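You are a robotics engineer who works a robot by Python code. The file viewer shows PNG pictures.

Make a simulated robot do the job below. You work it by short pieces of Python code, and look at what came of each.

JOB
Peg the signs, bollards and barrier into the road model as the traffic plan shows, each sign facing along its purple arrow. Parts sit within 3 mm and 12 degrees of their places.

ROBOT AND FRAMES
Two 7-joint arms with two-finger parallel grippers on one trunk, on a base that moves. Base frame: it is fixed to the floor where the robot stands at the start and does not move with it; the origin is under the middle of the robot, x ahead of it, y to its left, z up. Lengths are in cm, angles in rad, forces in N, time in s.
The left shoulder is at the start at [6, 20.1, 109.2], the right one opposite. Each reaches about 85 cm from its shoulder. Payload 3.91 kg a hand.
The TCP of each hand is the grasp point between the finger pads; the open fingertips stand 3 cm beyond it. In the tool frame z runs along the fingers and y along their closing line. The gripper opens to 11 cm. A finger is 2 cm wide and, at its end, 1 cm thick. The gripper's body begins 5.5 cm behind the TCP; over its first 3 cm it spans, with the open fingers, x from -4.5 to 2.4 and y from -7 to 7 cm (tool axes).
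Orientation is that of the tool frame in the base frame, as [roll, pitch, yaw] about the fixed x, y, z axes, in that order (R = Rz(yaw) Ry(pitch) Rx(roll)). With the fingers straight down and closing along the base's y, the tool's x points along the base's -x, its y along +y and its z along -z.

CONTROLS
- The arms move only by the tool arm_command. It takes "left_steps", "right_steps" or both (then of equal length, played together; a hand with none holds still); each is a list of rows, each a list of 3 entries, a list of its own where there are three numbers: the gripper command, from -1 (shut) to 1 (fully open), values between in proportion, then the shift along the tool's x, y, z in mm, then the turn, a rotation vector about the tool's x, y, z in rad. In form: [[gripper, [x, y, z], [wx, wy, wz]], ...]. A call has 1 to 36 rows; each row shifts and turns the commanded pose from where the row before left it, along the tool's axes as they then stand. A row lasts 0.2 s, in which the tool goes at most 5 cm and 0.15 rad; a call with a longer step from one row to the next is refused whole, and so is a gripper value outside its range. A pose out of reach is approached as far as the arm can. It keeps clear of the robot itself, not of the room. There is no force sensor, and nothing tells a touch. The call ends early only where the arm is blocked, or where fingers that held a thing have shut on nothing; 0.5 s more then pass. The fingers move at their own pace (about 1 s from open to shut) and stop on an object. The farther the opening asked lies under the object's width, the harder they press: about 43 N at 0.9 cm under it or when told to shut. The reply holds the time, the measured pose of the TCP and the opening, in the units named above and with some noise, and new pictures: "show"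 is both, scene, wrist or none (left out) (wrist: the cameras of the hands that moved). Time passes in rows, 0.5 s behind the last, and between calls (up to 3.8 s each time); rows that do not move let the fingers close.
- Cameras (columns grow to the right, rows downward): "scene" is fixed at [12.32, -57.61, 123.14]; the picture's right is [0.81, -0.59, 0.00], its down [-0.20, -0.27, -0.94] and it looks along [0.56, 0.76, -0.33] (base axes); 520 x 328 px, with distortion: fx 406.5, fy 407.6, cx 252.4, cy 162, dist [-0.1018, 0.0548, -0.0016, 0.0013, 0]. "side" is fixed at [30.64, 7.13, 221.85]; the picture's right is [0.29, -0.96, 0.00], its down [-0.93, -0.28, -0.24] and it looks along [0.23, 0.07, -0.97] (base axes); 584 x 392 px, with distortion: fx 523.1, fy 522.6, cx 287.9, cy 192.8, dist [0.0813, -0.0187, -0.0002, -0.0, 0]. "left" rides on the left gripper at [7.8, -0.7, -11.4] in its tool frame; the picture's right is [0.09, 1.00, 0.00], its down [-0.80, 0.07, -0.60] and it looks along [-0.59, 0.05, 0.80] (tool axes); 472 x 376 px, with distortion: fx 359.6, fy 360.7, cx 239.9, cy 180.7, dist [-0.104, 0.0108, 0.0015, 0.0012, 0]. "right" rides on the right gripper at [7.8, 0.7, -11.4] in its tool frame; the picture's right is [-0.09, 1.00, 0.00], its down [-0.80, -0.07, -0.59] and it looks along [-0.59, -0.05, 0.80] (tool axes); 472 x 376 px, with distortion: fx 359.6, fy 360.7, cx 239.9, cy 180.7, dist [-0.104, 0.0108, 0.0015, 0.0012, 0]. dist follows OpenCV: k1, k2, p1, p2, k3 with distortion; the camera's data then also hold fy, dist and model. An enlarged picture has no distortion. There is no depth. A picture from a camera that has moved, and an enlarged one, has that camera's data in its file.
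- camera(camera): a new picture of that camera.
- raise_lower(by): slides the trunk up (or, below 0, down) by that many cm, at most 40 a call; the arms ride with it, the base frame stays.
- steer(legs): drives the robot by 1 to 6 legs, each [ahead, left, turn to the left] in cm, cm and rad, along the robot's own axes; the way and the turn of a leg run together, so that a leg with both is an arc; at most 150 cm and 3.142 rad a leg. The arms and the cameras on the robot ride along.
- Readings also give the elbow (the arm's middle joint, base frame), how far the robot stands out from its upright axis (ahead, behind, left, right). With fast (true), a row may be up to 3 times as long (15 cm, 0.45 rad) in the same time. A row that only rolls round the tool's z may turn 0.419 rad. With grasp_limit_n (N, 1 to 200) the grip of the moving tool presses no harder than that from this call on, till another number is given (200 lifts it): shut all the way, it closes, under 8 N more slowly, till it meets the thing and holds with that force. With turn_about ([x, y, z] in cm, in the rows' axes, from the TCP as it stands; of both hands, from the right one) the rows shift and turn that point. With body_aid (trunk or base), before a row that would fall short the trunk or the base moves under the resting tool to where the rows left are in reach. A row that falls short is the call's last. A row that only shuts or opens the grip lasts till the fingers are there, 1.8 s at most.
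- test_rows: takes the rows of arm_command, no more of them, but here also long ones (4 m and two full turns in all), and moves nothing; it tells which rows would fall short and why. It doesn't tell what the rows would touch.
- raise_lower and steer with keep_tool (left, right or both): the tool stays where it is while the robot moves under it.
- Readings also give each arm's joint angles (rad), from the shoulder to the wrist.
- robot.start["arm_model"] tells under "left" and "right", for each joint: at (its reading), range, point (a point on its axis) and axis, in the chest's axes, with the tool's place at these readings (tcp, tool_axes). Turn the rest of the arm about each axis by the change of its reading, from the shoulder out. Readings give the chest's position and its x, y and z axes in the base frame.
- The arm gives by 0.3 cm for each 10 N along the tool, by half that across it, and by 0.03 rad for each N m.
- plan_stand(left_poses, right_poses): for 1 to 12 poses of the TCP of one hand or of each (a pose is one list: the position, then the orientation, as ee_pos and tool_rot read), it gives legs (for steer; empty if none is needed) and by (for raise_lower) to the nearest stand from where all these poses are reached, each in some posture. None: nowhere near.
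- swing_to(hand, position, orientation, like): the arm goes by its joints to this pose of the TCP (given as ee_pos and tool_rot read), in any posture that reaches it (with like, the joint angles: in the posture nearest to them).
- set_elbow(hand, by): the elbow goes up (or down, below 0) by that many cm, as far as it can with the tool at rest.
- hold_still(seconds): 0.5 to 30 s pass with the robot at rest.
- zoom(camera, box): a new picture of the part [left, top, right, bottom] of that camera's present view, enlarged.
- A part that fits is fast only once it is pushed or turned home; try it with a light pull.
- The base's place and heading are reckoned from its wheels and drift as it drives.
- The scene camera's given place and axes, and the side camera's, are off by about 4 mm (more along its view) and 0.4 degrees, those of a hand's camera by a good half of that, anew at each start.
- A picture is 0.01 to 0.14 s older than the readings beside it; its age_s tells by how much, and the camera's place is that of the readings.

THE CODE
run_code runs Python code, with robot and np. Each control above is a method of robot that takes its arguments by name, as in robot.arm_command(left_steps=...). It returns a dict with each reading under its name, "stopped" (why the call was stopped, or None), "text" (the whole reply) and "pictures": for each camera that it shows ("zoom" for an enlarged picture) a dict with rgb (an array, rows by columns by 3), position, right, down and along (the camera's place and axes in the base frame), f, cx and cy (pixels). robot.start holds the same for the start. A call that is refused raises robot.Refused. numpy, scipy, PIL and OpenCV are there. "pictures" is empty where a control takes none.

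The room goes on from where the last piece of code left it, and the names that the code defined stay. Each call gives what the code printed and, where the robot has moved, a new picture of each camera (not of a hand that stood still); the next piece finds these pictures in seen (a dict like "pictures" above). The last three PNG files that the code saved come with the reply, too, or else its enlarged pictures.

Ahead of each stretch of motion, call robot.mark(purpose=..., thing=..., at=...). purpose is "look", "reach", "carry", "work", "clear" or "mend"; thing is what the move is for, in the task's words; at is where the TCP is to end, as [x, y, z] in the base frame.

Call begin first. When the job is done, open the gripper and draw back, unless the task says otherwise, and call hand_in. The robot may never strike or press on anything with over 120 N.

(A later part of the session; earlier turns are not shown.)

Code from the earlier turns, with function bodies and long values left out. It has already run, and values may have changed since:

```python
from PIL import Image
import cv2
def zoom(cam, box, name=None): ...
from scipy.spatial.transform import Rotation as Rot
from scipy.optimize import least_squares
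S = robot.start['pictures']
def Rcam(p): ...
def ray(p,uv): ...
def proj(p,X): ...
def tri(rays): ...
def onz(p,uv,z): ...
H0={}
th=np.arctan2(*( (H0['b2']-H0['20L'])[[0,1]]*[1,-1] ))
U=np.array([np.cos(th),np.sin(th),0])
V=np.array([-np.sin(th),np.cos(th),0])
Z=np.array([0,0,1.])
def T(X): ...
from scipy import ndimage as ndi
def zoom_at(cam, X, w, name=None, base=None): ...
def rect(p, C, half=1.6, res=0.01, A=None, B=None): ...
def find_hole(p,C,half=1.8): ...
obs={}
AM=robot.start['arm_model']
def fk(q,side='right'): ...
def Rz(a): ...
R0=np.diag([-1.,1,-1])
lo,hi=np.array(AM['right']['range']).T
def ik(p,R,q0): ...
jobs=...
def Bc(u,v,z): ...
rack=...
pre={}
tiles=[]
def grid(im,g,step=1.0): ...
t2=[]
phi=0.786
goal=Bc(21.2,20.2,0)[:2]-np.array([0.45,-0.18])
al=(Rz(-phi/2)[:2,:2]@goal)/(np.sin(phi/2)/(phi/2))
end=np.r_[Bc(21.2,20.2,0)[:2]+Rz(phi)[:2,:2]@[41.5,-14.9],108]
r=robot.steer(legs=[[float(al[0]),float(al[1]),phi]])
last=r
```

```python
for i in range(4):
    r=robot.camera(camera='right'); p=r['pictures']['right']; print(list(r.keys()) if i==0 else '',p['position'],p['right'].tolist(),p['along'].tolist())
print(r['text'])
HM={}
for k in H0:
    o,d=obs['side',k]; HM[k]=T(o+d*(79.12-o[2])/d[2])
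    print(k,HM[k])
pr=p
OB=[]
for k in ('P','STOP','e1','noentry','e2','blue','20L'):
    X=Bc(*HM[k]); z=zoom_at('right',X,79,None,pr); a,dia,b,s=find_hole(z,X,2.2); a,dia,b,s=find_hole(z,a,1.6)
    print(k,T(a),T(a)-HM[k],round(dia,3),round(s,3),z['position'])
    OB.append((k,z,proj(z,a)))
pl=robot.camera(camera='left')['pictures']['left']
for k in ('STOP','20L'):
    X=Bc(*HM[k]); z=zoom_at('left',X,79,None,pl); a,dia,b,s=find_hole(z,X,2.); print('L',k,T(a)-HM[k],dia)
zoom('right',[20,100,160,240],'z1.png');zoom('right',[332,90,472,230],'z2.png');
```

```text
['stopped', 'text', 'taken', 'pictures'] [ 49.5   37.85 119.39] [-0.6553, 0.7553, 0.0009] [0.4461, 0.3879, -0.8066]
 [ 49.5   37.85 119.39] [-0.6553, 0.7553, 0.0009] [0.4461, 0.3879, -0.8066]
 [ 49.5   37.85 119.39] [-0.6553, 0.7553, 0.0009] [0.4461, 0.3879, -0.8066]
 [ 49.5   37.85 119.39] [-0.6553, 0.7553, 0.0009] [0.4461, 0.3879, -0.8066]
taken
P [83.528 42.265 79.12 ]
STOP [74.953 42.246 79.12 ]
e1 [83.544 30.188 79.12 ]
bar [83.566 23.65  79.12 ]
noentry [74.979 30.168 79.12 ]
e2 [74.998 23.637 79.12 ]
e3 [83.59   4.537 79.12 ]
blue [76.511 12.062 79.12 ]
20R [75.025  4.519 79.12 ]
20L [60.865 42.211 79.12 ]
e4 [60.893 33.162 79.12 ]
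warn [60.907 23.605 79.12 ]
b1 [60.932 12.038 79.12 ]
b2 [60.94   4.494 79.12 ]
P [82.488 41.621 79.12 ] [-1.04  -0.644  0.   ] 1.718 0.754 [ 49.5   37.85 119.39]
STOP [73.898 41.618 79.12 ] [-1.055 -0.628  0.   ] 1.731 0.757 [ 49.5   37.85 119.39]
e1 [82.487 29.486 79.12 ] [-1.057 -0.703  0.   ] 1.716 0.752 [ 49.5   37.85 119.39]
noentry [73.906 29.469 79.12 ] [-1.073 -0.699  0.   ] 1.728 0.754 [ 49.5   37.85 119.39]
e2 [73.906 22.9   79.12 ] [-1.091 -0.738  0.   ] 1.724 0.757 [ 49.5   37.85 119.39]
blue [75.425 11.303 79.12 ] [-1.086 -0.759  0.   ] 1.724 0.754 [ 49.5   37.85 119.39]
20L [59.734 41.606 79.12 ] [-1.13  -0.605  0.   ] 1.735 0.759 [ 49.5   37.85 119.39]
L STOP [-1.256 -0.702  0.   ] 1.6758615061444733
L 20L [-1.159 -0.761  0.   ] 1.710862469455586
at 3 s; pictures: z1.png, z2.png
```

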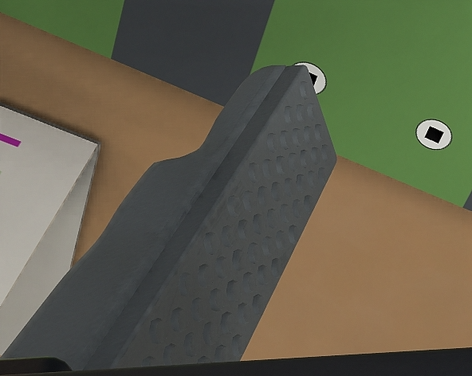

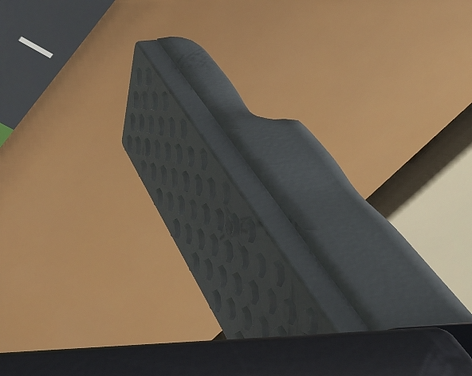

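```python
def pose_of(r): return np.array(r['right_ee_pos'],float), Rot.from_euler('xyz',r['right_tool_rot']).as_matrix()
for r_,p_ in ((robot.start,S['right']),(last,pr)):
    P_,R_=pose_of(r_); print(R_.T@(p_['position']-P_)); print((Rcam(p_)@R_).round(4))
P_,R_=pose_of(robot.start); P2,R2=pose_of(last)
RCT=Rot.from_matrix([Rcam(S['right'])@R_,Rcam(pr)@R2]).mean().as_matrix()  # rows: cam axes in tool
CT=np.array([7.76,0.69,-11.43])
def toolpic(p):
    q=dict(p); q['position']=CT; q['right'],q['down'],q['along']=RCT; return q
za=toolpic(zoom('right',[80,110,159,173],'z1.png')); zb=toolpic(zoom('right',[345,92,424,155],'z2.png'))
for z,s,n in ((za,-1,'z1.png'),(zb,1,'z2.png')):
    im=z['rgb'].copy()
    pts=proj(z,[[1,s*5.5,0],[1,s*5.5,3],[-1,s*5.5,3],[-1,s*5.5,0]]); print(pts)
    cv2.polylines(im,[np.int32(pts*16)],False,(255,255,0),1,cv2.LINE_AA,4); Image.fromarray(im).save(n)
def Rpsi(psi): return Rz(th+DTH+np.radians(psi))@R0
DTH=-0.002
def gcmd(w): return float(np.clip(w/5.5-1,-1,1))
CMD=list(pose_of(last))
def make_rows(poses):
    P,R=CMD; rows=[]
    for Pn,Rn,g in poses:
        rows.append([float(g),[float(x) for x in R.T@(Pn-P)*10],[float(x) for x in Rot.from_matrix(R.T@Rn).as_rotvec()]]); P,R=Pn,Rn
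    return rows
def ease(n,acc=2):
    v=np.ones(n)
    for i in range(min(acc,(n+1)//2)): v[i]=v[-1-i]=(i+1)/(acc+1)
    return np.cumsum(v)/v.sum()
def bez(ctrl,n=400):
    t=np.linspace(0,1,n)[:,None]; c=[np.array(x,float)[None] for x in ctrl]
    while len(c)>1: c=[(1-t)*a+t*b for a,b in zip(c[:-1],c[1:])]
    return c[0]
def along(curve,R1,g0,g1,vmax=4.5,rot=(0,1),gr=(0,1)):
    s=np.r_[0,np.cumsum(np.linalg.norm(np.diff(curve,axis=0),axis=1))]; L=s[-1]
    rv=Rot.from_matrix(R1@CMD[1].T).as_rotvec() if R1.shape==(3,3) else R1
    fr=np.clip((s/L-rot[0])/(rot[1]-rot[0]),0,1)
    c=np.r_[0,np.cumsum(np.maximum(np.diff(s)/vmax,np.diff(fr)*np.linalg.norm(rv)/0.145))]
    out=[]
    for e in ease(int(np.ceil(c[-1]))+2)*c[-1]:
        si=np.interp(e,c,s); P=np.array([np.interp(si,s,curve[:,j]) for j in range(3)])
        fg=np.clip((si/L-gr[0])/(gr[1]-gr[0]),0,1)
        out.append((P,Rot.from_rotvec(rv*np.interp(si,s,fr)).as_matrix()@CMD[1],g0+(g1-g0)*fg))
    return out
LOG=[]
def run(poses,**kw):
    global last,pic
    r=robot.arm_command(right_steps=make_rows(poses),show='wrist',**kw); last=r; pic=r['pictures']['right']
    CMD[0],CMD[1]=poses[-1][0].copy(),poses[-1][1].copy()
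    P,R=pose_of(r); Rk=Rcam(pic).T@RCT; Pk=pic['position']-Rk@CT
    LOG.append((CMD[0].copy(),CMD[1].copy(),P,R,Pk,Rk,r['right_joint angles']))
    print('t',r['t'],'stopped',r['stopped'],'w',r['right_gripper_width'],'cmd',T(CMD[0]),'read-cmd',T(P-CMD[0]),'cam-cmd',T(Pk-CMD[0]),'rot mrad',T(Rot.from_matrix(R@CMD[1].T).as_rotvec()*1000).round(1),T(Rot.from_matrix(Rk@CMD[1].T).as_rotvec()*1000).round(1))
    print('  q',r['right_joint angles'],'elbow',T(r['right_elbow']).round(0),'chest',r['chest position'])
    if r['stopped']: print(r['text'])
    return r
goal=Bc(59.8,-9.9,90.5)
poses=along(bez([CMD[0],Bc(60,-5,103),goal+[0,0,8],goal]),Rpsi(90),1,gcmd(3.6),rot=(0,.85),gr=(0,.7))
print(len(poses)); print(robot.test_rows(right_steps=make_rows(poses))['text'])
```

```text
[  7.723   0.69  -11.494]
[[-0.089  0.996  0.   ]
 [-0.801 -0.072 -0.595]
 [-0.593 -0.053  0.804]]
[  7.752   0.815 -11.336]
[[-0.088  0.996 -0.003]
 [-0.802 -0.072 -0.593]
 [-0.591 -0.05   0.805]]
[[ 90.46  276.842]
 [217.995  69.282]
 [288.748 284.891]
 [183.099 511.156]]
[[241.795 250.851]
 [110.14   59.576]
 [ 81.39  287.076]
 [197.111 501.201]]
13
every row is in reach
at 3 s; pictures: scene, side, z1.png, z2.png
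```

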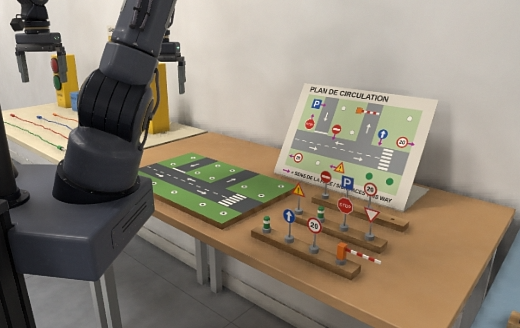

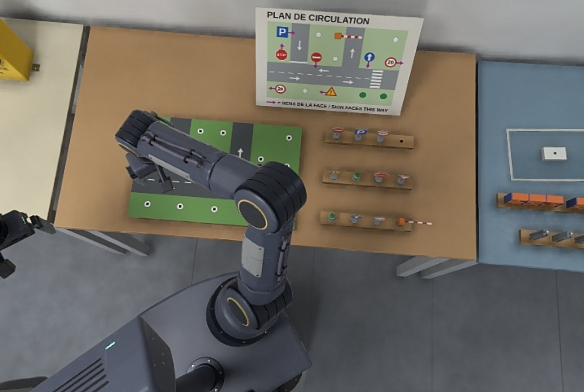

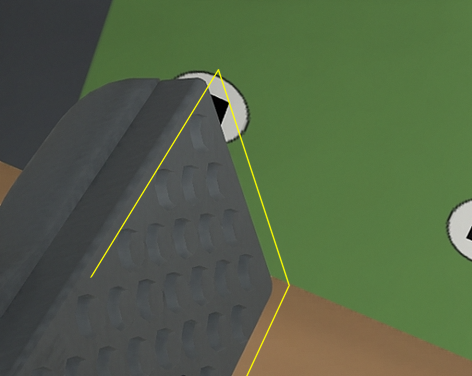

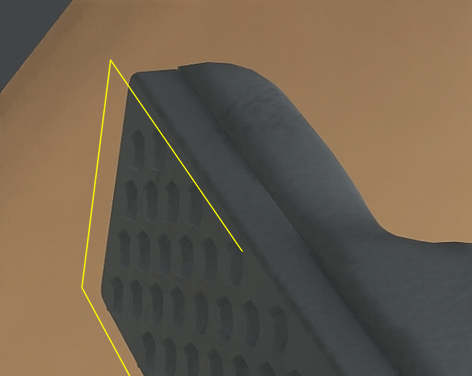

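```python
FING11=(za,zb)
robot.mark(purpose='reach',thing='bollard',at=[float(x) for x in Bc(59.8,-9.9,83.4)])
r=run(poses)
z=zoom_at('right',Bc(59.8,-9.9,82),160,'z1.png',pic)
z=zoom_at('right',Bc(59.8,-9.9,81),79,'z2.png',pic)
zs=zoom_at('scene',Bc(60.9,-9,86),87,'z3.png',S['scene'])
```

```text
t 6.1 stopped None w 3.59 cmd [59.8 -9.9 90.5] read-cmd [-0.132  0.198  0.12 ] cam-cmd [-0.179  0.167  0.173] rot mrad [ 0.   1.6 -5.1] [ 0.6  2.4 -4.6]
  q [0.511, 0.18, -0.703, 2.241, -0.031, 0.436, -2.133] elbow [ 48.  -3. 139.] chest [15.57, 23.28, 109.17]
at 6 s; pictures: scene, right, side, z1.png, z2.png, z3.png
```

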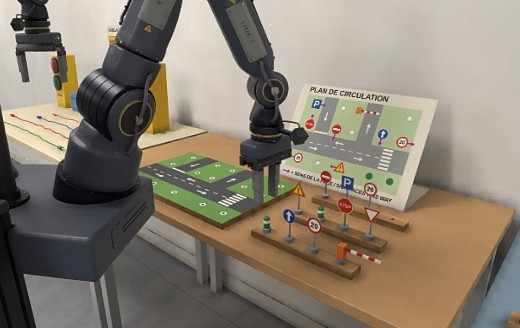

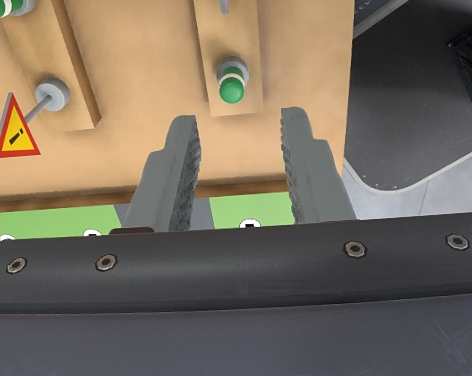

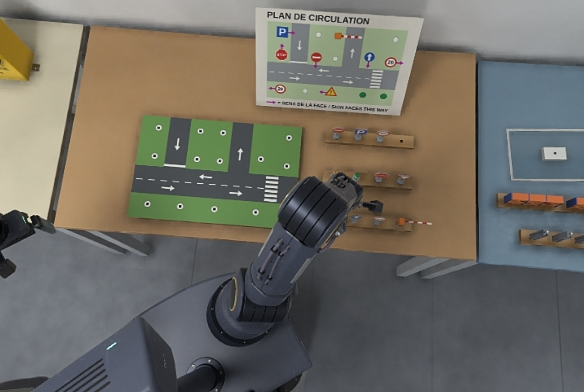

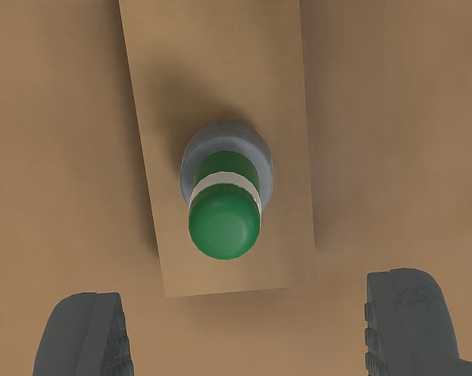

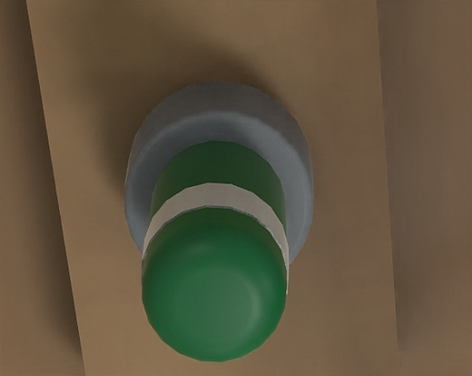

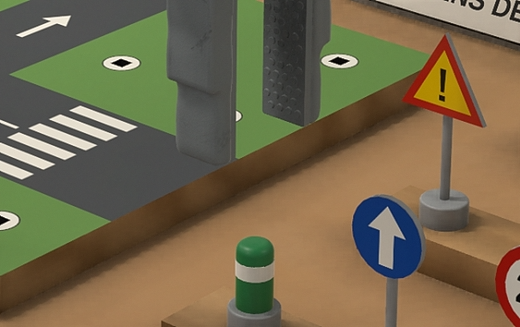

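```python
from scipy.spatial import ConvexHull
def cyl_pts(r,z0,z1,b=0.08,n=96):
    a=np.linspace(0,2*np.pi,n,endpoint=False); out=[]
    for t in np.linspace(0,np.pi/2,4):
        rr=r-b+b*np.cos(t)
        out.append(np.c_[rr*np.cos(a),rr*np.sin(a),np.full(n,z1-b+b*np.sin(t))]); out.append(np.c_[rr*np.cos(a),rr*np.sin(a),np.full(n,z0+b-b*np.sin(t))])
    return np.vstack(out)
COL=cyl_pts(1.0,0,1.0)
def outline(p,pts,n=160):
    uv=proj(p,pts); h=uv[ConvexHull(uv).vertices]; h=np.vstack([h,h[0]])
    s=np.r_[0,np.cumsum(np.linalg.norm(np.diff(h,axis=0),axis=1))]; t=np.linspace(0,s[-1],n,endpoint=False)
    q=np.c_[np.interp(t,s,h[:,0]),np.interp(t,s,h[:,1])]; tg=np.roll(q,-1,0)-np.roll(q,1,0); nn=np.c_[tg[:,1],-tg[:,0]]; nn/=np.linalg.norm(nn,axis=1)[:,None]
    if np.mean(np.sum(nn*(q-q.mean(0)),1))<0: nn=-nn
    return q,nn
def hull_dist(p,pts,E):
    eq=ConvexHull(proj(p,pts)).equations; return np.max(E@eq[:,:2].T+eq[:,2],axis=1)
def greyness(rgb):
    f=cv2.GaussianBlur(rgb.astype(np.float32),(0,0),0.8); return f[...,2]-np.maximum(f[...,0],f[...,1]), f
def collar_edges(p,pts,w,bg='any'):
    G,f=greyness(p['rgb']); q,nn=outline(p,pts); t=np.arange(-w-4,w+4.01,0.25); E=[]
    for a,b in zip(q,nn):
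        L=a+t[:,None]*b
        if L.min()<1 or L[:,0].max()>G.shape[1]-2 or L[:,1].max()>G.shape[0]-2: continue
        pr_=ndi.map_coordinates(G,[L[:,1],L[:,0]],order=1); d=-ndi.gaussian_filter1d(pr_,3,order=1); d[:14]=0;d[-14:]=0; i=int(np.argmax(d))
        if i<14: continue
        gi,go=pr_[i-12],pr_[i+12]; co=f[int(round(L[i+12,1])),int(round(L[i+12,0]))]
        if gi>-7 and gi-go>12 and (bg=='any' or (bg=='wood' and co[0]>co[1]+4) or (bg=='grass' and co[1]>co[0] and co[0]>0.5*co[1])):
            ww=np.clip(d[i-6:i+7],0,None); E.append(a+b*(ww@t[i-6:i+7])/ww.sum())
    return np.array(E)
def fit_collar(p,X,bg='wood',Rp=np.eye(3),ws=(25,8,4),name=None,model=None):
    # X: centre of the collar's underside; depth is free (from size)
    X=np.array(X,float); M=(COL if model is None else model)@Rp.T
    for w in ws:
        E=collar_edges(p,X+M,w,bg); X0=X.copy()
        s=least_squares(lambda x:np.r_[hull_dist(p,x+M,E),(x-X0)*0.3],X,loss='cauchy',f_scale=max(0.6,w/8),diff_step=1e-6); X=s.x
    res=s.fun[:-3]; im=p['rgb'].copy(); q,_=outline(p,X+M)
    for e in E: cv2.circle(im,tuple(np.int32(np.round(e))),1,(255,0,0),-1)
    for e in q: cv2.circle(im,tuple(np.int32(np.round(e))),0,(255,255,0),-1)
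    if name: Image.fromarray(im).save(name)
    return X,(int((abs(res)<1.2).sum()),len(res),round(float(np.median(abs(res))),2)),im
def toz(p,X,z): o=p['position']; return o+(X-o)*(z-o[2])/(X[2]-o[2])
CO=[]; ims=[]
for k,X in (('bolA',Bc(59.8,-9.9,79.2)),('warn',Bc(71.85,-9.9,79.2))):
    z=zoom_at('right',X+[0,0,.5],79,None,pic); Xf,info,im=fit_collar(z,X); ims.append(im); print(k,T(Xf),T(toz(z,Xf,79.2)),info); CO.append((k,z,Xf))
Image.fromarray(np.hstack(ims)).save('z1.png')
ims=[]
for k in ('b2','20R'):
    X=Bc(*(HM[k]+[-1.15,-0.8,0.08])); z=zoom_at('right',X,79,None,pic); im,g=rect(z,X,1.6,0.008); ims.append(grid(im,g,0.5))
Image.fromarray(np.hstack(ims)).save('z2.png')
z=toolpic(zoom('right',[175,85,305,188])); im=z['rgb'].copy(); FING36=z
for s in (-1,1):
    w=s*1.8; pts=proj(z,[[1,w,0],[1,w,3],[-1,w,3],[-1,w,0]]); cv2.polylines(im,[np.int32(pts*16)],False,(255,255,0),1,cv2.LINE_AA,4)
Image.fromarray(im).resize((944,752)).save('z3.png')
```

```text
bolA [60.036 -9.694 79.765] [60.065 -9.497 79.2  ] (46, 47, 0.19)
warn [72.064 -9.674 79.687] [72.35  -9.504 79.2  ] (71, 71, 0.21)
at 6 s; pictures: z1.png, z2.png, z3.png
```

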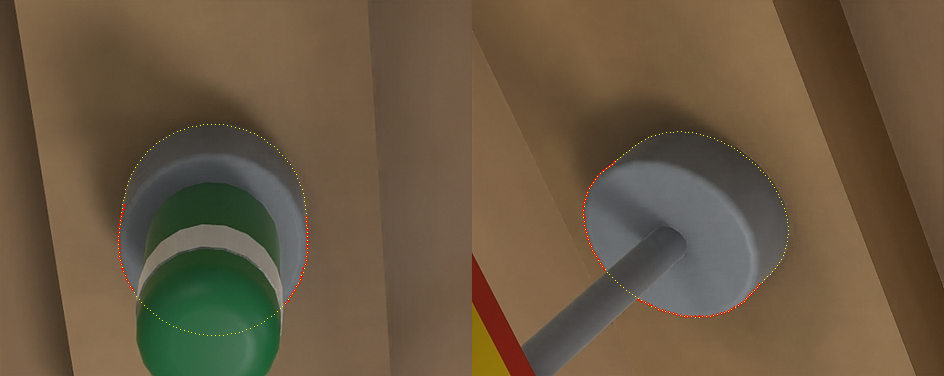

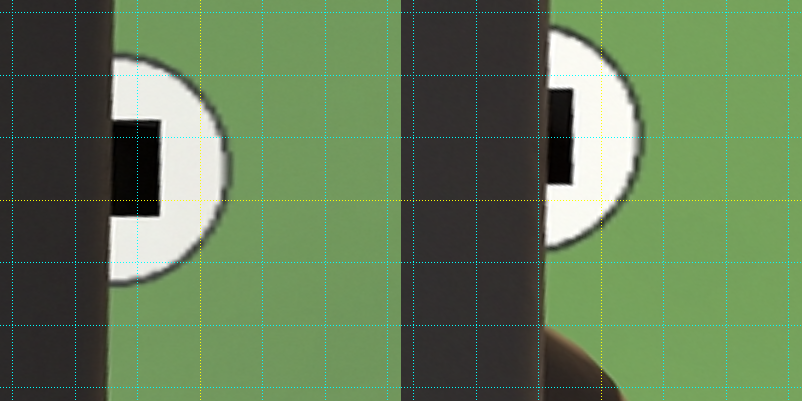

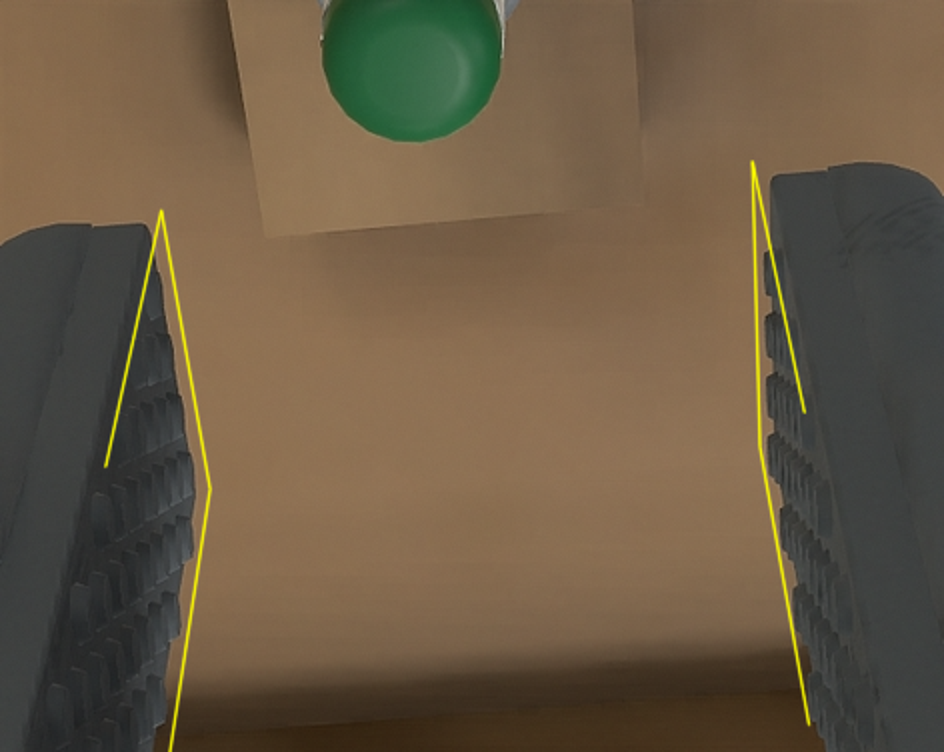

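```python
def est_pose():
    _,_,P,R,Pk,Rk,_=LOG[-1]; return (P+Pk)/2, Rot.from_matrix([R,Rk]).mean().as_matrix()
def resync(): CMD[0],CMD[1]=est_pose()
resync(); DTH=-0.001; Z0=79.6
goal=Bc(60.04,-9.65,Z0+4.25)
poses=along(bez([CMD[0],goal+[0,0,5],goal+[0,0,3],goal]),Rpsi(90),gcmd(3.6),gcmd(3.0),vmax=2.0,rot=(0,.6))
poses.append((poses[-1][0],poses[-1][1],-1))
r=run(poses)
z=zoom_at('right',Bc(60.04,-9.65,Z0+1.2),100,'z1.png',pic); ZG=z
zs=zoom_at('scene',Bc(60.9,-9,82),87,'z3.png',S['scene'])
```

```text
t 8.2 stopped None w 1.2 cmd [60.04 -9.65 83.85] read-cmd [-0.086 -0.103 -0.27 ] cam-cmd [-0.011 -0.118 -0.192] rot mrad [ 1.  -2.6  1.9] [ 0.8 -4.2  1.8]
  q [0.819, 0.417, -0.428, 2.224, 0.204, 0.208, -2.358] elbow [ 55.  -5. 135.] chest [15.6, 23.28, 109.17]
at 8 s; pictures: scene, right, side, z1.png, z3.png
```

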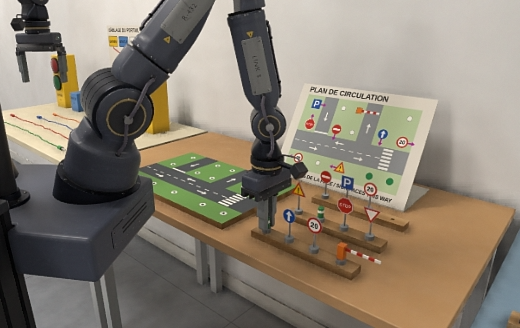

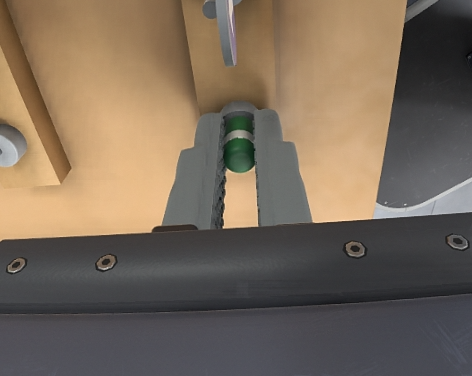

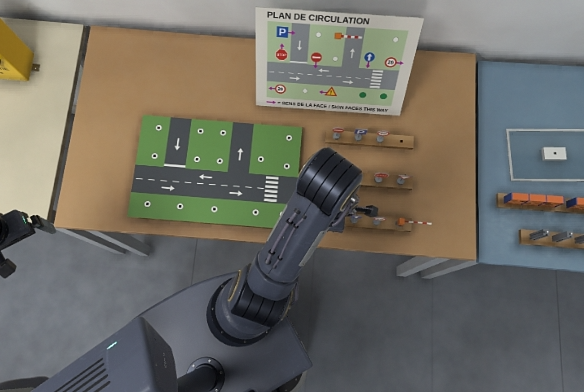

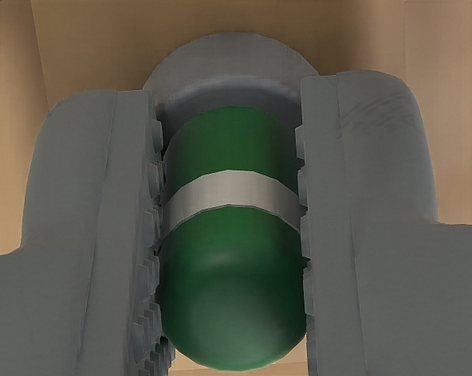

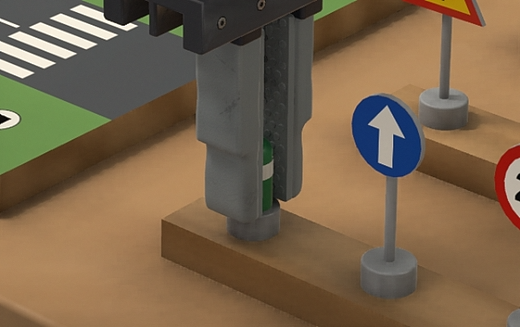

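```python
def greyness(rgb):
    f=cv2.GaussianBlur(rgb.astype(np.float32),(0,0),0.8); return 100*(f[...,2]-np.maximum(f[...,0],f[...,1]))/(f.max(2)+10), f
def collar_edges(p,pts,w,bg='any'):
    G,f=greyness(p['rgb']); D=f[...,2]-np.maximum(f[...,0],f[...,1]); q,nn=outline(p,pts,240); t=np.arange(-w-4,w+4.01,0.25); E=[]
    for a,b in zip(q,nn):
        L=a+t[:,None]*b
        if L.min()<1 or L[:,0].max()>G.shape[1]-2 or L[:,1].max()>G.shape[0]-2: continue
        pr_=ndi.map_coordinates(G,[L[:,1],L[:,0]],order=1); d=-ndi.gaussian_filter1d(ndi.map_coordinates(D,[L[:,1],L[:,0]],order=1),3,order=1); d[:14]=0;d[-14:]=0; i=int(np.argmax(d))
        if i<14: continue
        gi,go=pr_[i-12],pr_[i+12]; co=f[int(round(L[i+12,1])),int(round(L[i+12,0]))]
        if gi>-22 and gi-go>13 and (bg=='any' or (bg=='wood' and co[0]>co[1]+4 and co[1]>0.55*co[0]) or (bg=='grass' and co[1]>co[0] and co[0]>0.55*co[1])):
            ww=np.clip(d[i-6:i+7],0,None); E.append(a+b*(ww@t[i-6:i+7])/ww.sum())
    return np.array(E)
Xf,info,im1=fit_collar(ZG,Bc(60.04,-9.65,Z0)); print(T(Xf),T(toz(ZG,Xf,Z0)),info); CO.append(('bolA',ZG,Xf))
def tool_of(p):
    Rk=Rcam(p).T@RCT; return p['position']-Rk@CT,Rk
def to_tool(p,X): Pk,Rk=tool_of(p); return Rk.T@(X-Pk)
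def from_tool(p,x): Pk,Rk=tool_of(p); return Pk+Rk@x
inh=to_tool(ZG,toz(ZG,Xf,Z0)); print('in hand',inh)
hole=Bc(60.05,11.5,Z0); goal=hole+[0,0,3.0]-Rpsi(90)@inh
robot.mark(purpose='carry',thing='bollard',at=[float(x) for x in goal-[0,0,3]])
a=CMD[0]+[0,0,2.4]
curve=np.vstack([bez([CMD[0],a],40)[:-1],bez([a,a+[0,0,4],goal+[0,0,3.5],goal])])
poses=along(curve,Rpsi(90),-1,-1,vmax=3.0); r=run(poses)
z=zoom_at('right',hole+[0,0,1],100,'z1.png',pic); ZH=z
Image.fromarray(im1).save('z2.png')
zs=zoom_at('scene',Bc(60.9,12.1,81),87,'z3.png',S['scene'])
```

```text
[60.035 -9.825 79.766] [60.043 -9.742 79.6  ] (76, 78, 0.23)
in hand [-0.023  0.003  4.059]
t 11.2 stopped None w 1.2 cmd [60.053 11.477 86.659] read-cmd [-0.267 -0.173 -0.059] cam-cmd [-0.29  -0.103 -0.114] rot mrad [ 1.  -2.6  1.9] [ 0.1 -4.3  2.8]
  q [-0.237, 0.543, -0.712, 2.384, 0.101, 0.192, -1.454] elbow [ 53.  11. 138.] chest [15.51, 23.44, 109.14]
at 11 s; pictures: scene, right, side, z1.png, z2.png, z3.png
```

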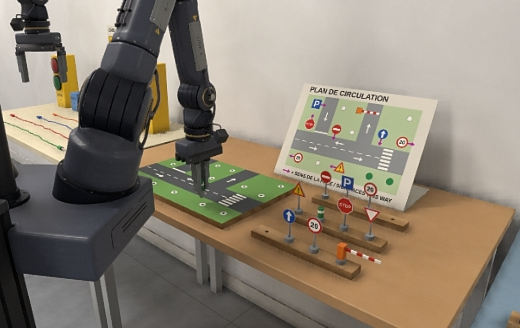

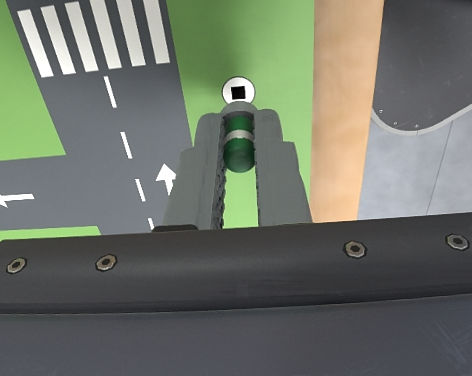

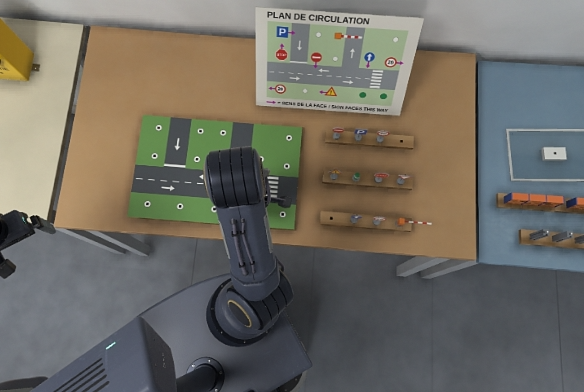

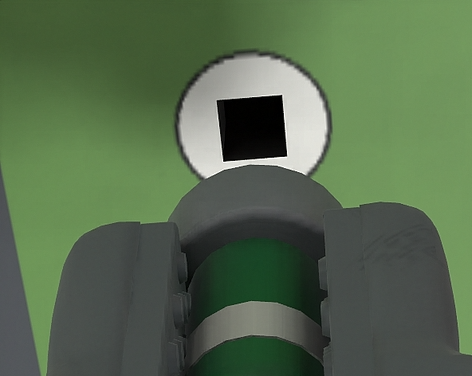

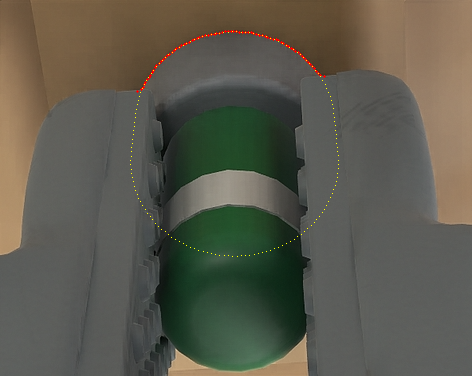

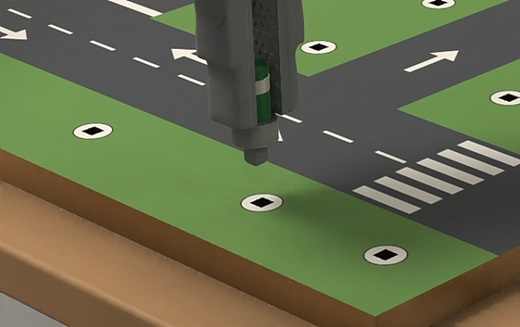

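```python
def fit_square(p,C):
    for it in range(2):
        im,g=rect(p,C,1.0,0.005); b=cv2.GaussianBlur(im.astype(np.float32).mean(2),(0,0),1)
        white=np.percentile(b,85); l,n=ndi.label(ndi.binary_opening(b<white*0.16,iterations=6))
        cm=np.array(ndi.center_of_mass(l>0,l,range(1,n+1))); ar=ndi.sum(l>0,l,range(1,n+1)); k=np.argmin(np.linalg.norm(cm-200,axis=1)+1e3*(ar<4000))
        C=C-V*(cm[k][1]-200)*0.005-U*(cm[k][0]-200)*0.005
    im,g=rect(p,C,1.0,0.005); b=im.astype(np.float32).mean(2); e={}; sl=[]
    for nme,B in (('r',b),('l',b[:,::-1]),('d',b.T),('u',b.T[:,::-1])):
        rows=np.arange(150,251); seg=B[150:251,250:305]; d=ndi.gaussian_filter1d(seg,1.5,axis=1,order=1); i=d.argmax(1); 
        pos=np.array([ (lambda w,j:(w@j)/w.sum())(np.clip(d[r_,max(i_-4,0):i_+5],1e-6,None),np.arange(max(i_-4,0),min(i_+5,55))) for r_,i_ in enumerate(i)])
        e[nme]=(np.median(pos)+50)*0.005; sl.append(np.polyfit(rows,pos,1)[0]*(1 if nme in 'ru' else -1))
    C2=C-V*(e['r']-e['l'])/2-U*(e['d']-e['u'])/2
    return C2,(round(e['u']+e['d'],3),round(e['r']+e['l'],3),round(float(np.median(sl)),4)),im
Xh,info,im=fit_square(ZH,hole); print('hole',T(Xh),info)
Xf,info,im1=fit_collar(ZH,from_tool(ZH,inh),'grass',ws=(8,4)); print('collar',to_tool(ZH,Xf),info,T(from_tool(ZH,inh)))
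def scene_view(zs,k,half=3.0,res=0.0075,up=1.8):
    o,d=obs['scene',k]; C=o+d*(H0[k][2]-o[2])/d[2]; A=np.cross(d,Z);A/=np.linalg.norm(A)
    im,g=rect(zs,C+[0,0,up],half,res,A,-Z); print('scene right axis (u,v)',T(A)); return grid(np.clip(im*1.6,0,255).astype(np.uint8),g)
Image.fromarray(scene_view(zs,'b1',up=2)).save('z1.png')
z=zoom_at('right',Xh,79,None,pic); Image.fromarray((255*(z['rgb']/255.)**0.45).astype(np.uint8)[108:268,156:316]).resize((640,640),Image.BICUBIC).save('z2.png')
for k,z,uv in OB:
    X=onz(z,uv,Z0); Xs,info,_=fit_square(z,X); print(k,T(Xs),T(Xs)-HM[k],info)
```

```text
hole [59.845 11.236 79.6  ] (np.float64(0.753), np.float64(0.752), 0.0014)
collar [0.081 0.02  3.845] (37, 39, 0.19) [59.778 11.398 82.486]
scene right axis (u,v) [ 0.76 -0.65  0.  ]
P [82.175 41.456 79.6  ] [-1.353 -0.809  0.48 ] (np.float64(0.751), np.float64(0.751), 0.0026)
STOP [73.7   41.453 79.6  ] [-1.253 -0.793  0.48 ] (np.float64(0.752), np.float64(0.75), 0.002)
e1 [82.175 29.465 79.6  ] [-1.369 -0.723  0.48 ] (np.float64(0.748), np.float64(0.748), 0.0017)
noentry [73.708 29.448 79.6  ] [-1.271 -0.72   0.48 ] (np.float64(0.749), np.float64(0.749), -0.0006)
e2 [73.71  22.958 79.6  ] [-1.288 -0.679  0.48 ] (np.float64(0.748), np.float64(0.749), -0.001)
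blue [75.21  11.499 79.6  ] [-1.301 -0.563  0.48 ] (np.float64(0.746), np.float64(0.75), 0.0047)
20L [59.705 41.442 79.6  ] [-1.159 -0.769  0.48 ] (np.float64(0.752), np.float64(0.752), 0.0018)
at 11 s; pictures: z1.png, z2.png
```

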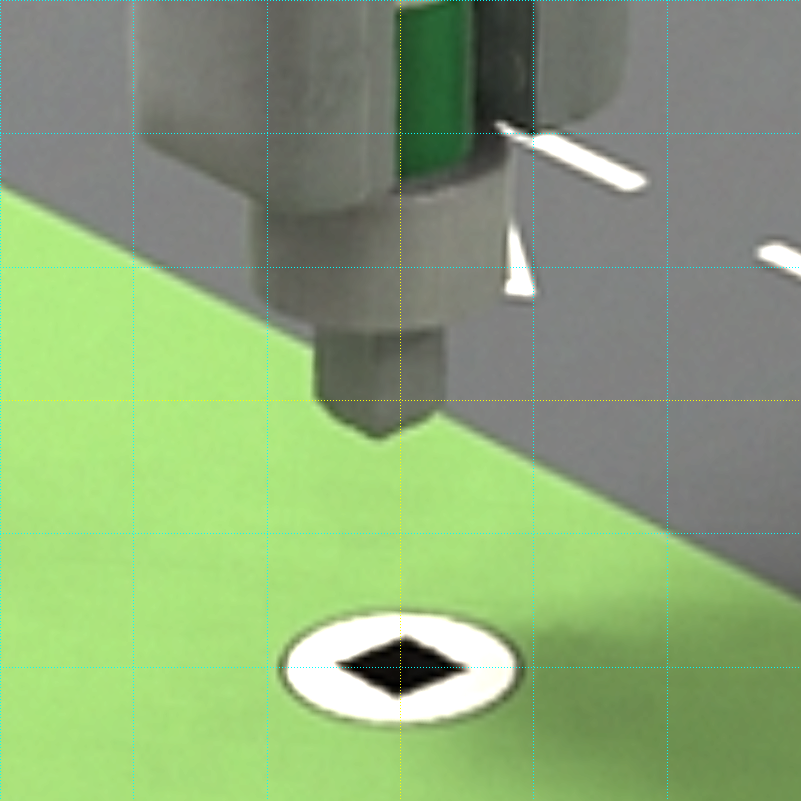

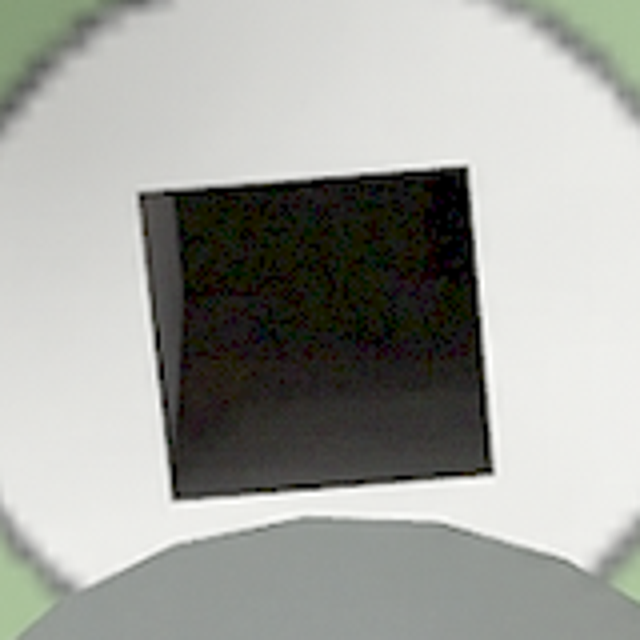

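```python
def fit_ring(p,C,r0=None):
    for w in (0.25,0.08):
        a=np.linspace(0,2*np.pi,180,endpoint=False); rr=np.arange(0.88-w-0.1,0.88+w+0.1,0.004); E=[]
        f=cv2.GaussianBlur(p['rgb'].astype(np.float32),(0,0),0.7)
        for ai in a:
            d=np.cos(ai)*U+np.sin(ai)*V; uv=proj(p,C+rr[:,None]*d)
            if uv.min()<1 or uv[:,0].max()>f.shape[1]-2 or uv[:,1].max()>f.shape[0]-2: continue
            c=np.array([ndi.map_coordinates(f[...,j],[uv[:,1],uv[:,0]],order=1) for j in range(3)]).T
            g=-ndi.gaussian_filter1d(c[:,2],3,order=1); g[:15]=0; g[-28:]=0; i=int(g.argmax())
            if i<15: continue
            ci,co=c[i-14],c[i+27]
            if co[1]>1.25*co[2] and co[0]>0.55*co[1] and ci[2]>1.7*co[2] and ci[2]>0.85*ci[1]:
                ww=np.clip(g[i-8:i+9],0,None); E.append(C+d*(ww@rr[i-8:i+9])/ww.sum())
        E=np.array(E)
        s=least_squares(lambda x:np.r_[np.linalg.norm(E[:,:2]-x[:2],axis=1)-x[2],0 if r0 is None else 30*(x[2]-r0)],np.r_[C[:2],r0 or .85],loss='soft_l1',f_scale=0.01); C=np.r_[s.x[:2],C[2]]
    return C,round(s.x[2],4),len(E)
Cr,RR,n=fit_ring(ZH,Xh); ROFF=Cr-Xh; print(T(ROFF),RR,n)
def shift(d,n,g=-1,front=0.6):
    out=[]; d=np.array(d,float)
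    for e in ease(n,1): out.append((CMD[0]+np.r_[d[:2]*min(1,e/front),d[2]*e],CMD[1].copy(),g))
    return out
d=Xh+[0,0,1.35]-from_tool(ZH,inh); print('move',T(d))
r=run(shift(d,3))
z=zoom_at('right',Xh,79,'z1.png',pic); Cr,_,n=fit_ring(z,Xh,RR); print('hole',T(Cr-ROFF),n,'collar',T(from_tool(z,inh)),'err',T(Cr-ROFF-from_tool(z,inh)))
zs=zoom_at('scene',Bc(60.9,12.1,81),87,None,S['scene']); Image.fromarray(scene_view(zs,'b1',2,up=1)).save('z2.png')
```

```text
[-0.013 -0.013  0.   ] 0.86 136
move [ 0.067 -0.162 -1.536]
t 12.2 stopped None w 1.2 cmd [60.121 11.315 85.122] read-cmd [ 0.019 -0.321  0.088] cam-cmd [-0.141 -0.184 -0.074] rot mrad [ 1.  -2.6  1.9] [ 0.6 -5.1  2.1]
  q [-0.147, 0.588, -0.642, 2.374, 0.11, 0.136, -1.473] elbow [ 56.  11. 137.] chest [15.52, 23.44, 109.14]
hole [59.917 11.277 79.6  ] 82 collar [59.997 11.156 80.99 ] err [-0.08   0.121 -1.39 ]
scene right axis (u,v) [ 0.76 -0.65  0.  ]
at 12 s; pictures: scene, right, side, z1.png, z2.png
```

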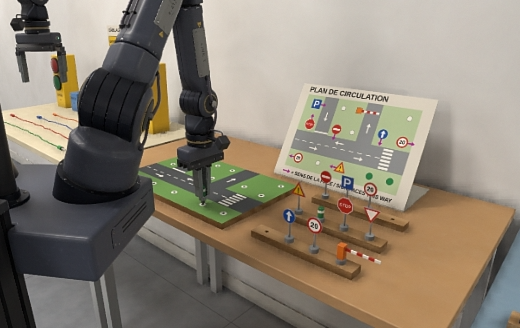

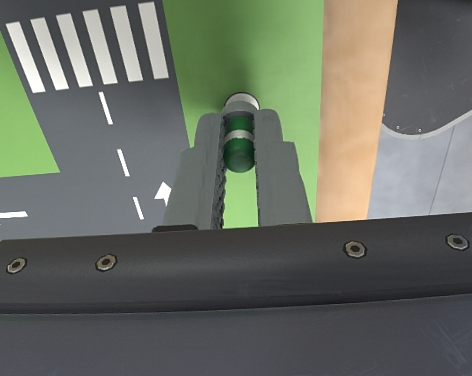

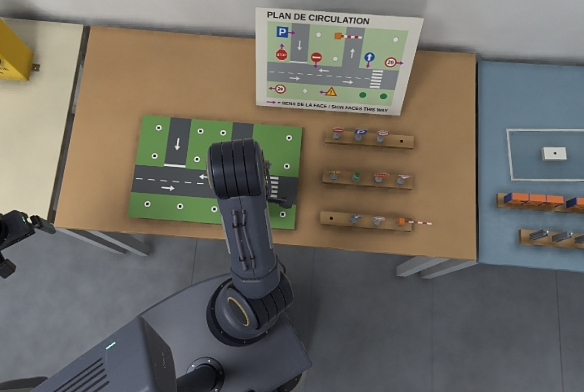

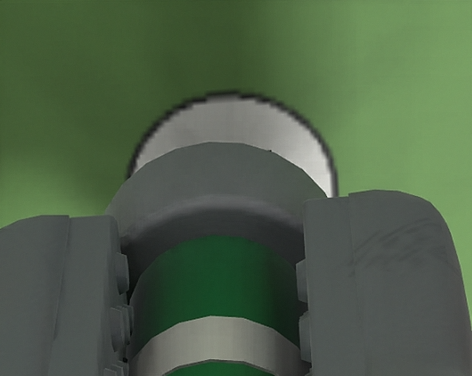

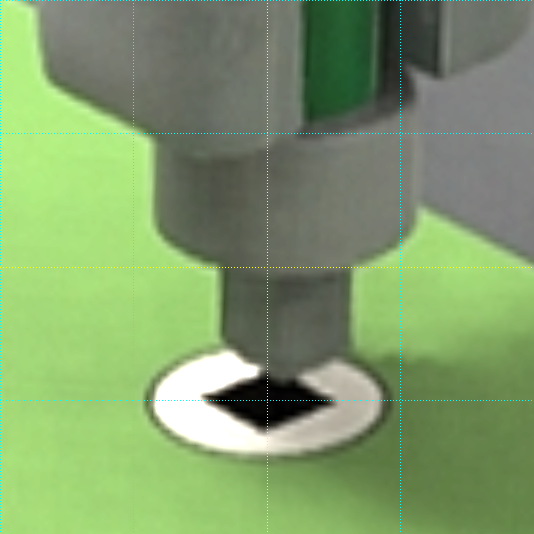

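```python
def check(k,name='z1.png',scene=True):
    global ERR
    z=zoom_at('right',Xh,79,name,pic); c=from_tool(z,inh)
    try:
        Cr,_,n=fit_ring(z,Xh,RR); ERR=Cr-ROFF-c; print('hole',T(Cr-ROFF),n,'collar',T(c),'err',T(ERR))
    except Exception as e: print('no ring; collar',T(c)); ERR=Xh-c
    if scene:
        zs=zoom_at('scene',H0[k]+[0,0,2],87,None,S['scene']); Image.fromarray(scene_view(zs,k,2,up=1)).save('z2.png')
r=run(shift(Bc(-0.08,0.12,-0.25),2,front=0.5)); check('b1')
```

```text
t 12.8 stopped None w 1.2 cmd [60.041 11.435 84.872] read-cmd [-0.005 -0.112  0.038] cam-cmd [-0.019 -0.209 -0.079] rot mrad [ 1.  -2.6  1.9] [ 2.5 -5.2  2.8]
  q [-0.138, 0.599, -0.63, 2.372, 0.113, 0.124, -1.473] elbow [ 56.  11. 136.] chest [15.52, 23.44, 109.14]
hole [59.964 11.261 79.6  ] 84 collar [60.039 11.259 80.734] err [-0.075  0.002 -1.134]
scene right axis (u,v) [ 0.76 -0.65  0.  ]
at 13 s; pictures: scene, side, z1.png, z2.png
```

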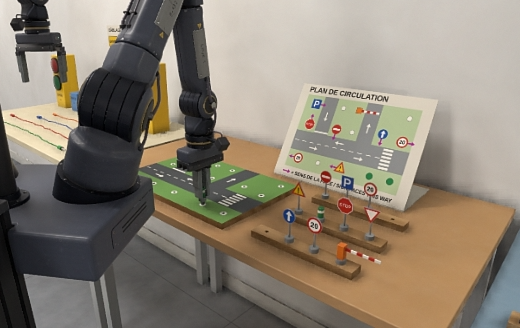

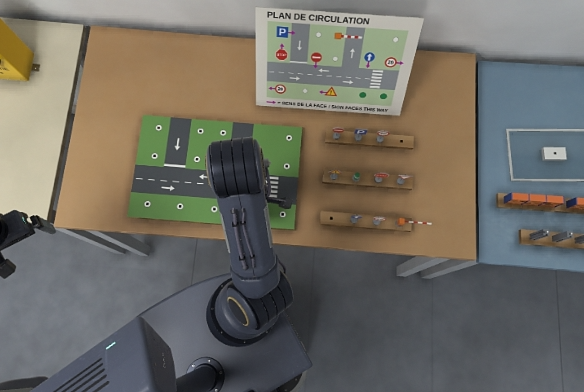

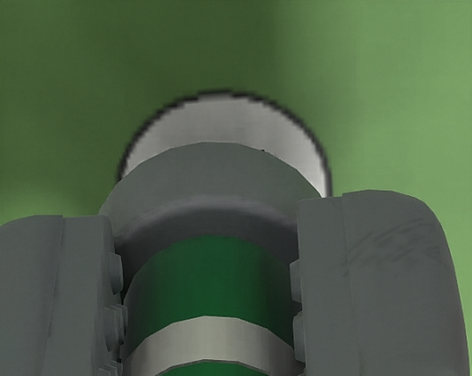

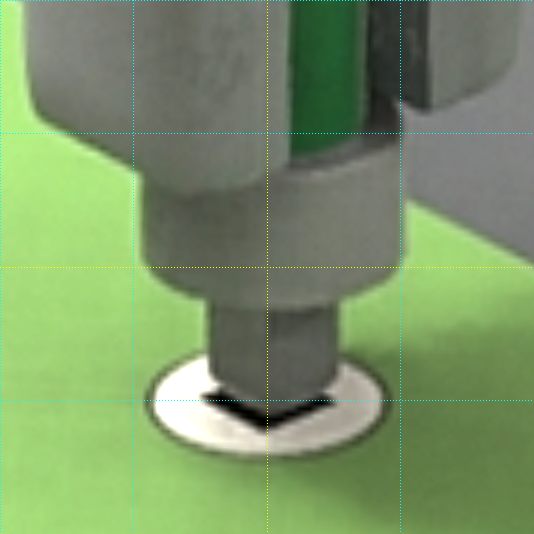

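```python
robot.mark(purpose='work',thing='bollard',at=[float(x) for x in CMD[0]-[0,0,1.2]])
r=run(shift(Bc(-0.07,0.0,-1.55),5,front=0.2)); check('b1')
Xf,info,im1=fit_collar(zoom_at('right',Xh,79,None,pic),from_tool(pic,inh),'grass',ws=(8,4)); print('collar',to_tool(pic,Xf),info)
```

```text
t 14.1 stopped None w 1.2 cmd [59.971 11.435 83.322] read-cmd [-0.014 -0.198  0.318] cam-cmd [ 0.    -0.149  0.313] rot mrad [-1.  -4.6  1.9] [ 0.2 -7.   2.5]
  q [-0.086, 0.639, -0.585, 2.367, 0.117, 0.082, -1.475] elbow [ 57.  11. 136.] chest [15.46, 23.43, 109.17]
hole [59.999 11.177 79.6  ] 73 collar [59.996 11.31  79.577] err [ 0.003 -0.133  0.023]
scene right axis (u,v) [ 0.76 -0.65  0.  ]
collar [0.07  0.022 3.863] (76, 76, 0.25)
at 14 s; pictures: scene, right, side, z1.png, z2.png
```

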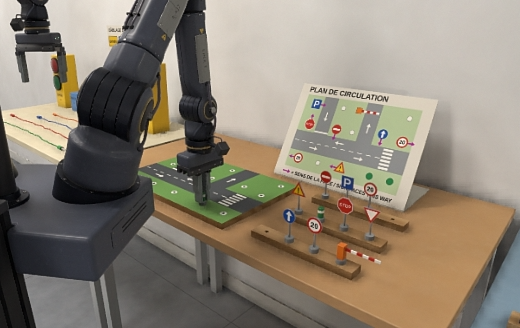

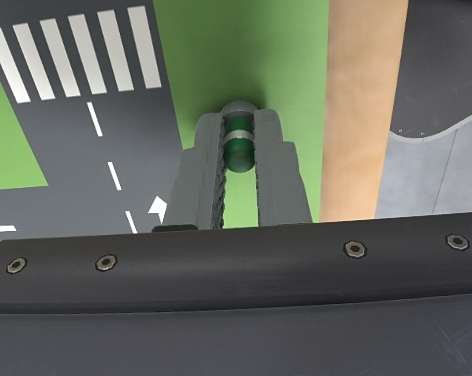

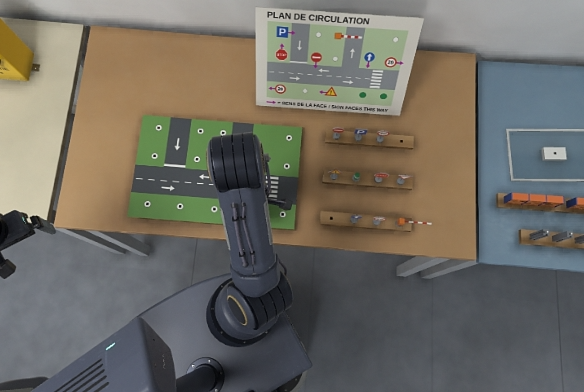

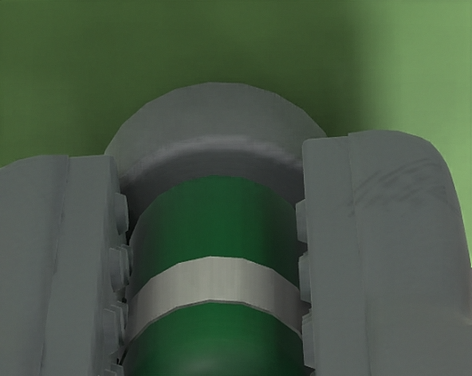

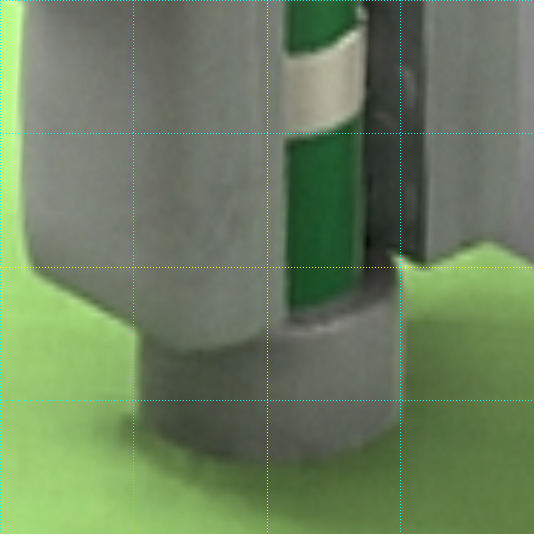

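```python
zA=zoom_at('scene',H0['b1']+[0,0,2],87,None,S['scene']); hA=zoom('right',[150,20,400,219])
r=run(shift(Bc(0,0,0.52),2)); check('b1',None,False)
zB=zoom_at('scene',H0['b1']+[0,0,2],87,None,S['scene']); hB=zoom('right',[150,20,400,219])
Image.fromarray(np.hstack([scene_view(zA,'b1',1.6,up=0.8),scene_view(zB,'b1',1.6,up=0.8)])).save('z1.png')
```

```text
t 14.9 stopped None w 1.2 cmd [59.971 11.435 83.842] read-cmd [-0.042 -0.038  0.048] cam-cmd [-0.069 -0.27   0.011] rot mrad [ 1.  -4.6  1.9] [-0.2 -7.3  2.2]
  q [-0.094, 0.632, -0.592, 2.37, 0.113, 0.086, -1.471] elbow [ 57.  11. 136.] chest [15.53, 23.44, 109.12]
hole [59.936 11.146 79.6  ] 73 collar [59.927 11.188 79.795] err [ 0.009 -0.041 -0.195]
scene right axis (u,v) [ 0.76 -0.65  0.  ]
scene right axis (u,v) [ 0.76 -0.65  0.  ]
at 15 s; pictures: scene, side, z1.png
```

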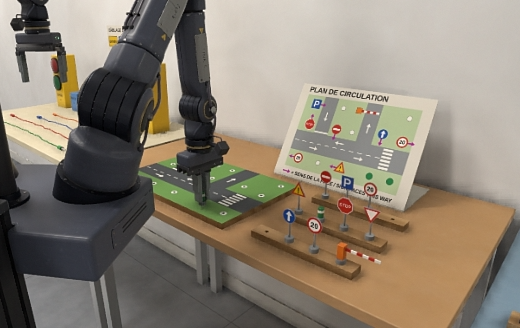

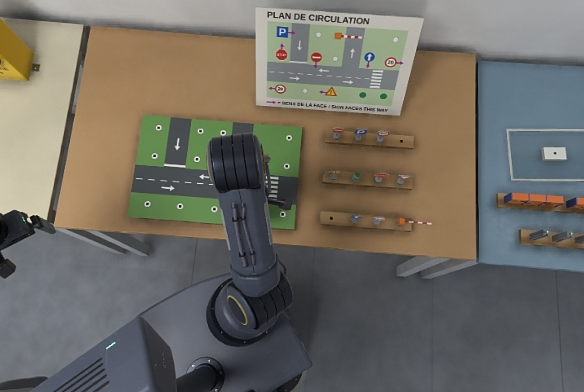

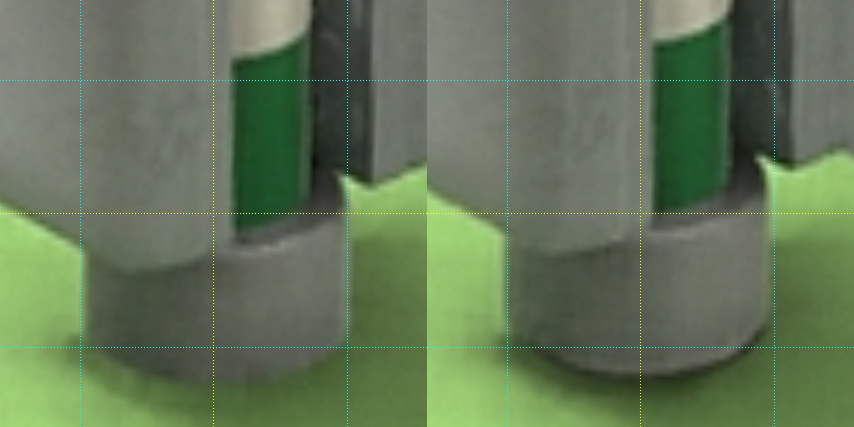

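```python
r=run(shift(Bc(0,0,-0.9),3)); zA=zoom_at('scene',H0['b1']+[0,0,2],87,None,S['scene']); check('b1',None,False)
r=run(shift(Bc(0,0,0.87),3)); zB2=zoom_at('scene',H0['b1']+[0,0,2],87,None,S['scene']); check('b1',None,False)
Image.fromarray(np.hstack([scene_view(zA,'b1',1.6,up=0.8),scene_view(zB2,'b1',1.6,up=0.8)])).save('z1.png')
```

```text
t 15.7 stopped None w 1.2 cmd [59.971 11.435 82.942] read-cmd [-0.047 -0.16   0.658] cam-cmd [-0.084 -0.131  0.743] rot mrad [  2.  -10.6   0.9] [ 2.4 -9.2  2.1]
  q [-0.082, 0.639, -0.581, 2.37, 0.113, 0.073, -1.471] elbow [ 57.  11. 135.] chest [15.53, 23.33, 109.23]
hole [59.923 11.227 79.6  ] 73 collar [59.921 11.336 79.627] err [ 0.002 -0.109 -0.027]
t 16.6 stopped None w 1.2 cmd [59.971 11.435 83.812] read-cmd [-0.041 -0.131  0.028] cam-cmd [ 0.011 -0.192  0.089] rot mrad [-2.  -3.6  3. ] [ 2.3 -6.   3. ]
  q [-0.093, 0.63, -0.59, 2.37, 0.11, 0.087, -1.47] elbow [ 57.  11. 136.] chest [15.55, 23.4, 109.16]
hole [60.016 11.256 79.6  ] 72 collar [60.002 11.275 79.843] err [ 0.014 -0.019 -0.243]
scene right axis (u,v) [ 0.76 -0.65  0.  ]
scene right axis (u,v) [ 0.76 -0.65  0.  ]
at 17 s; pictures: scene, side, z1.png
```

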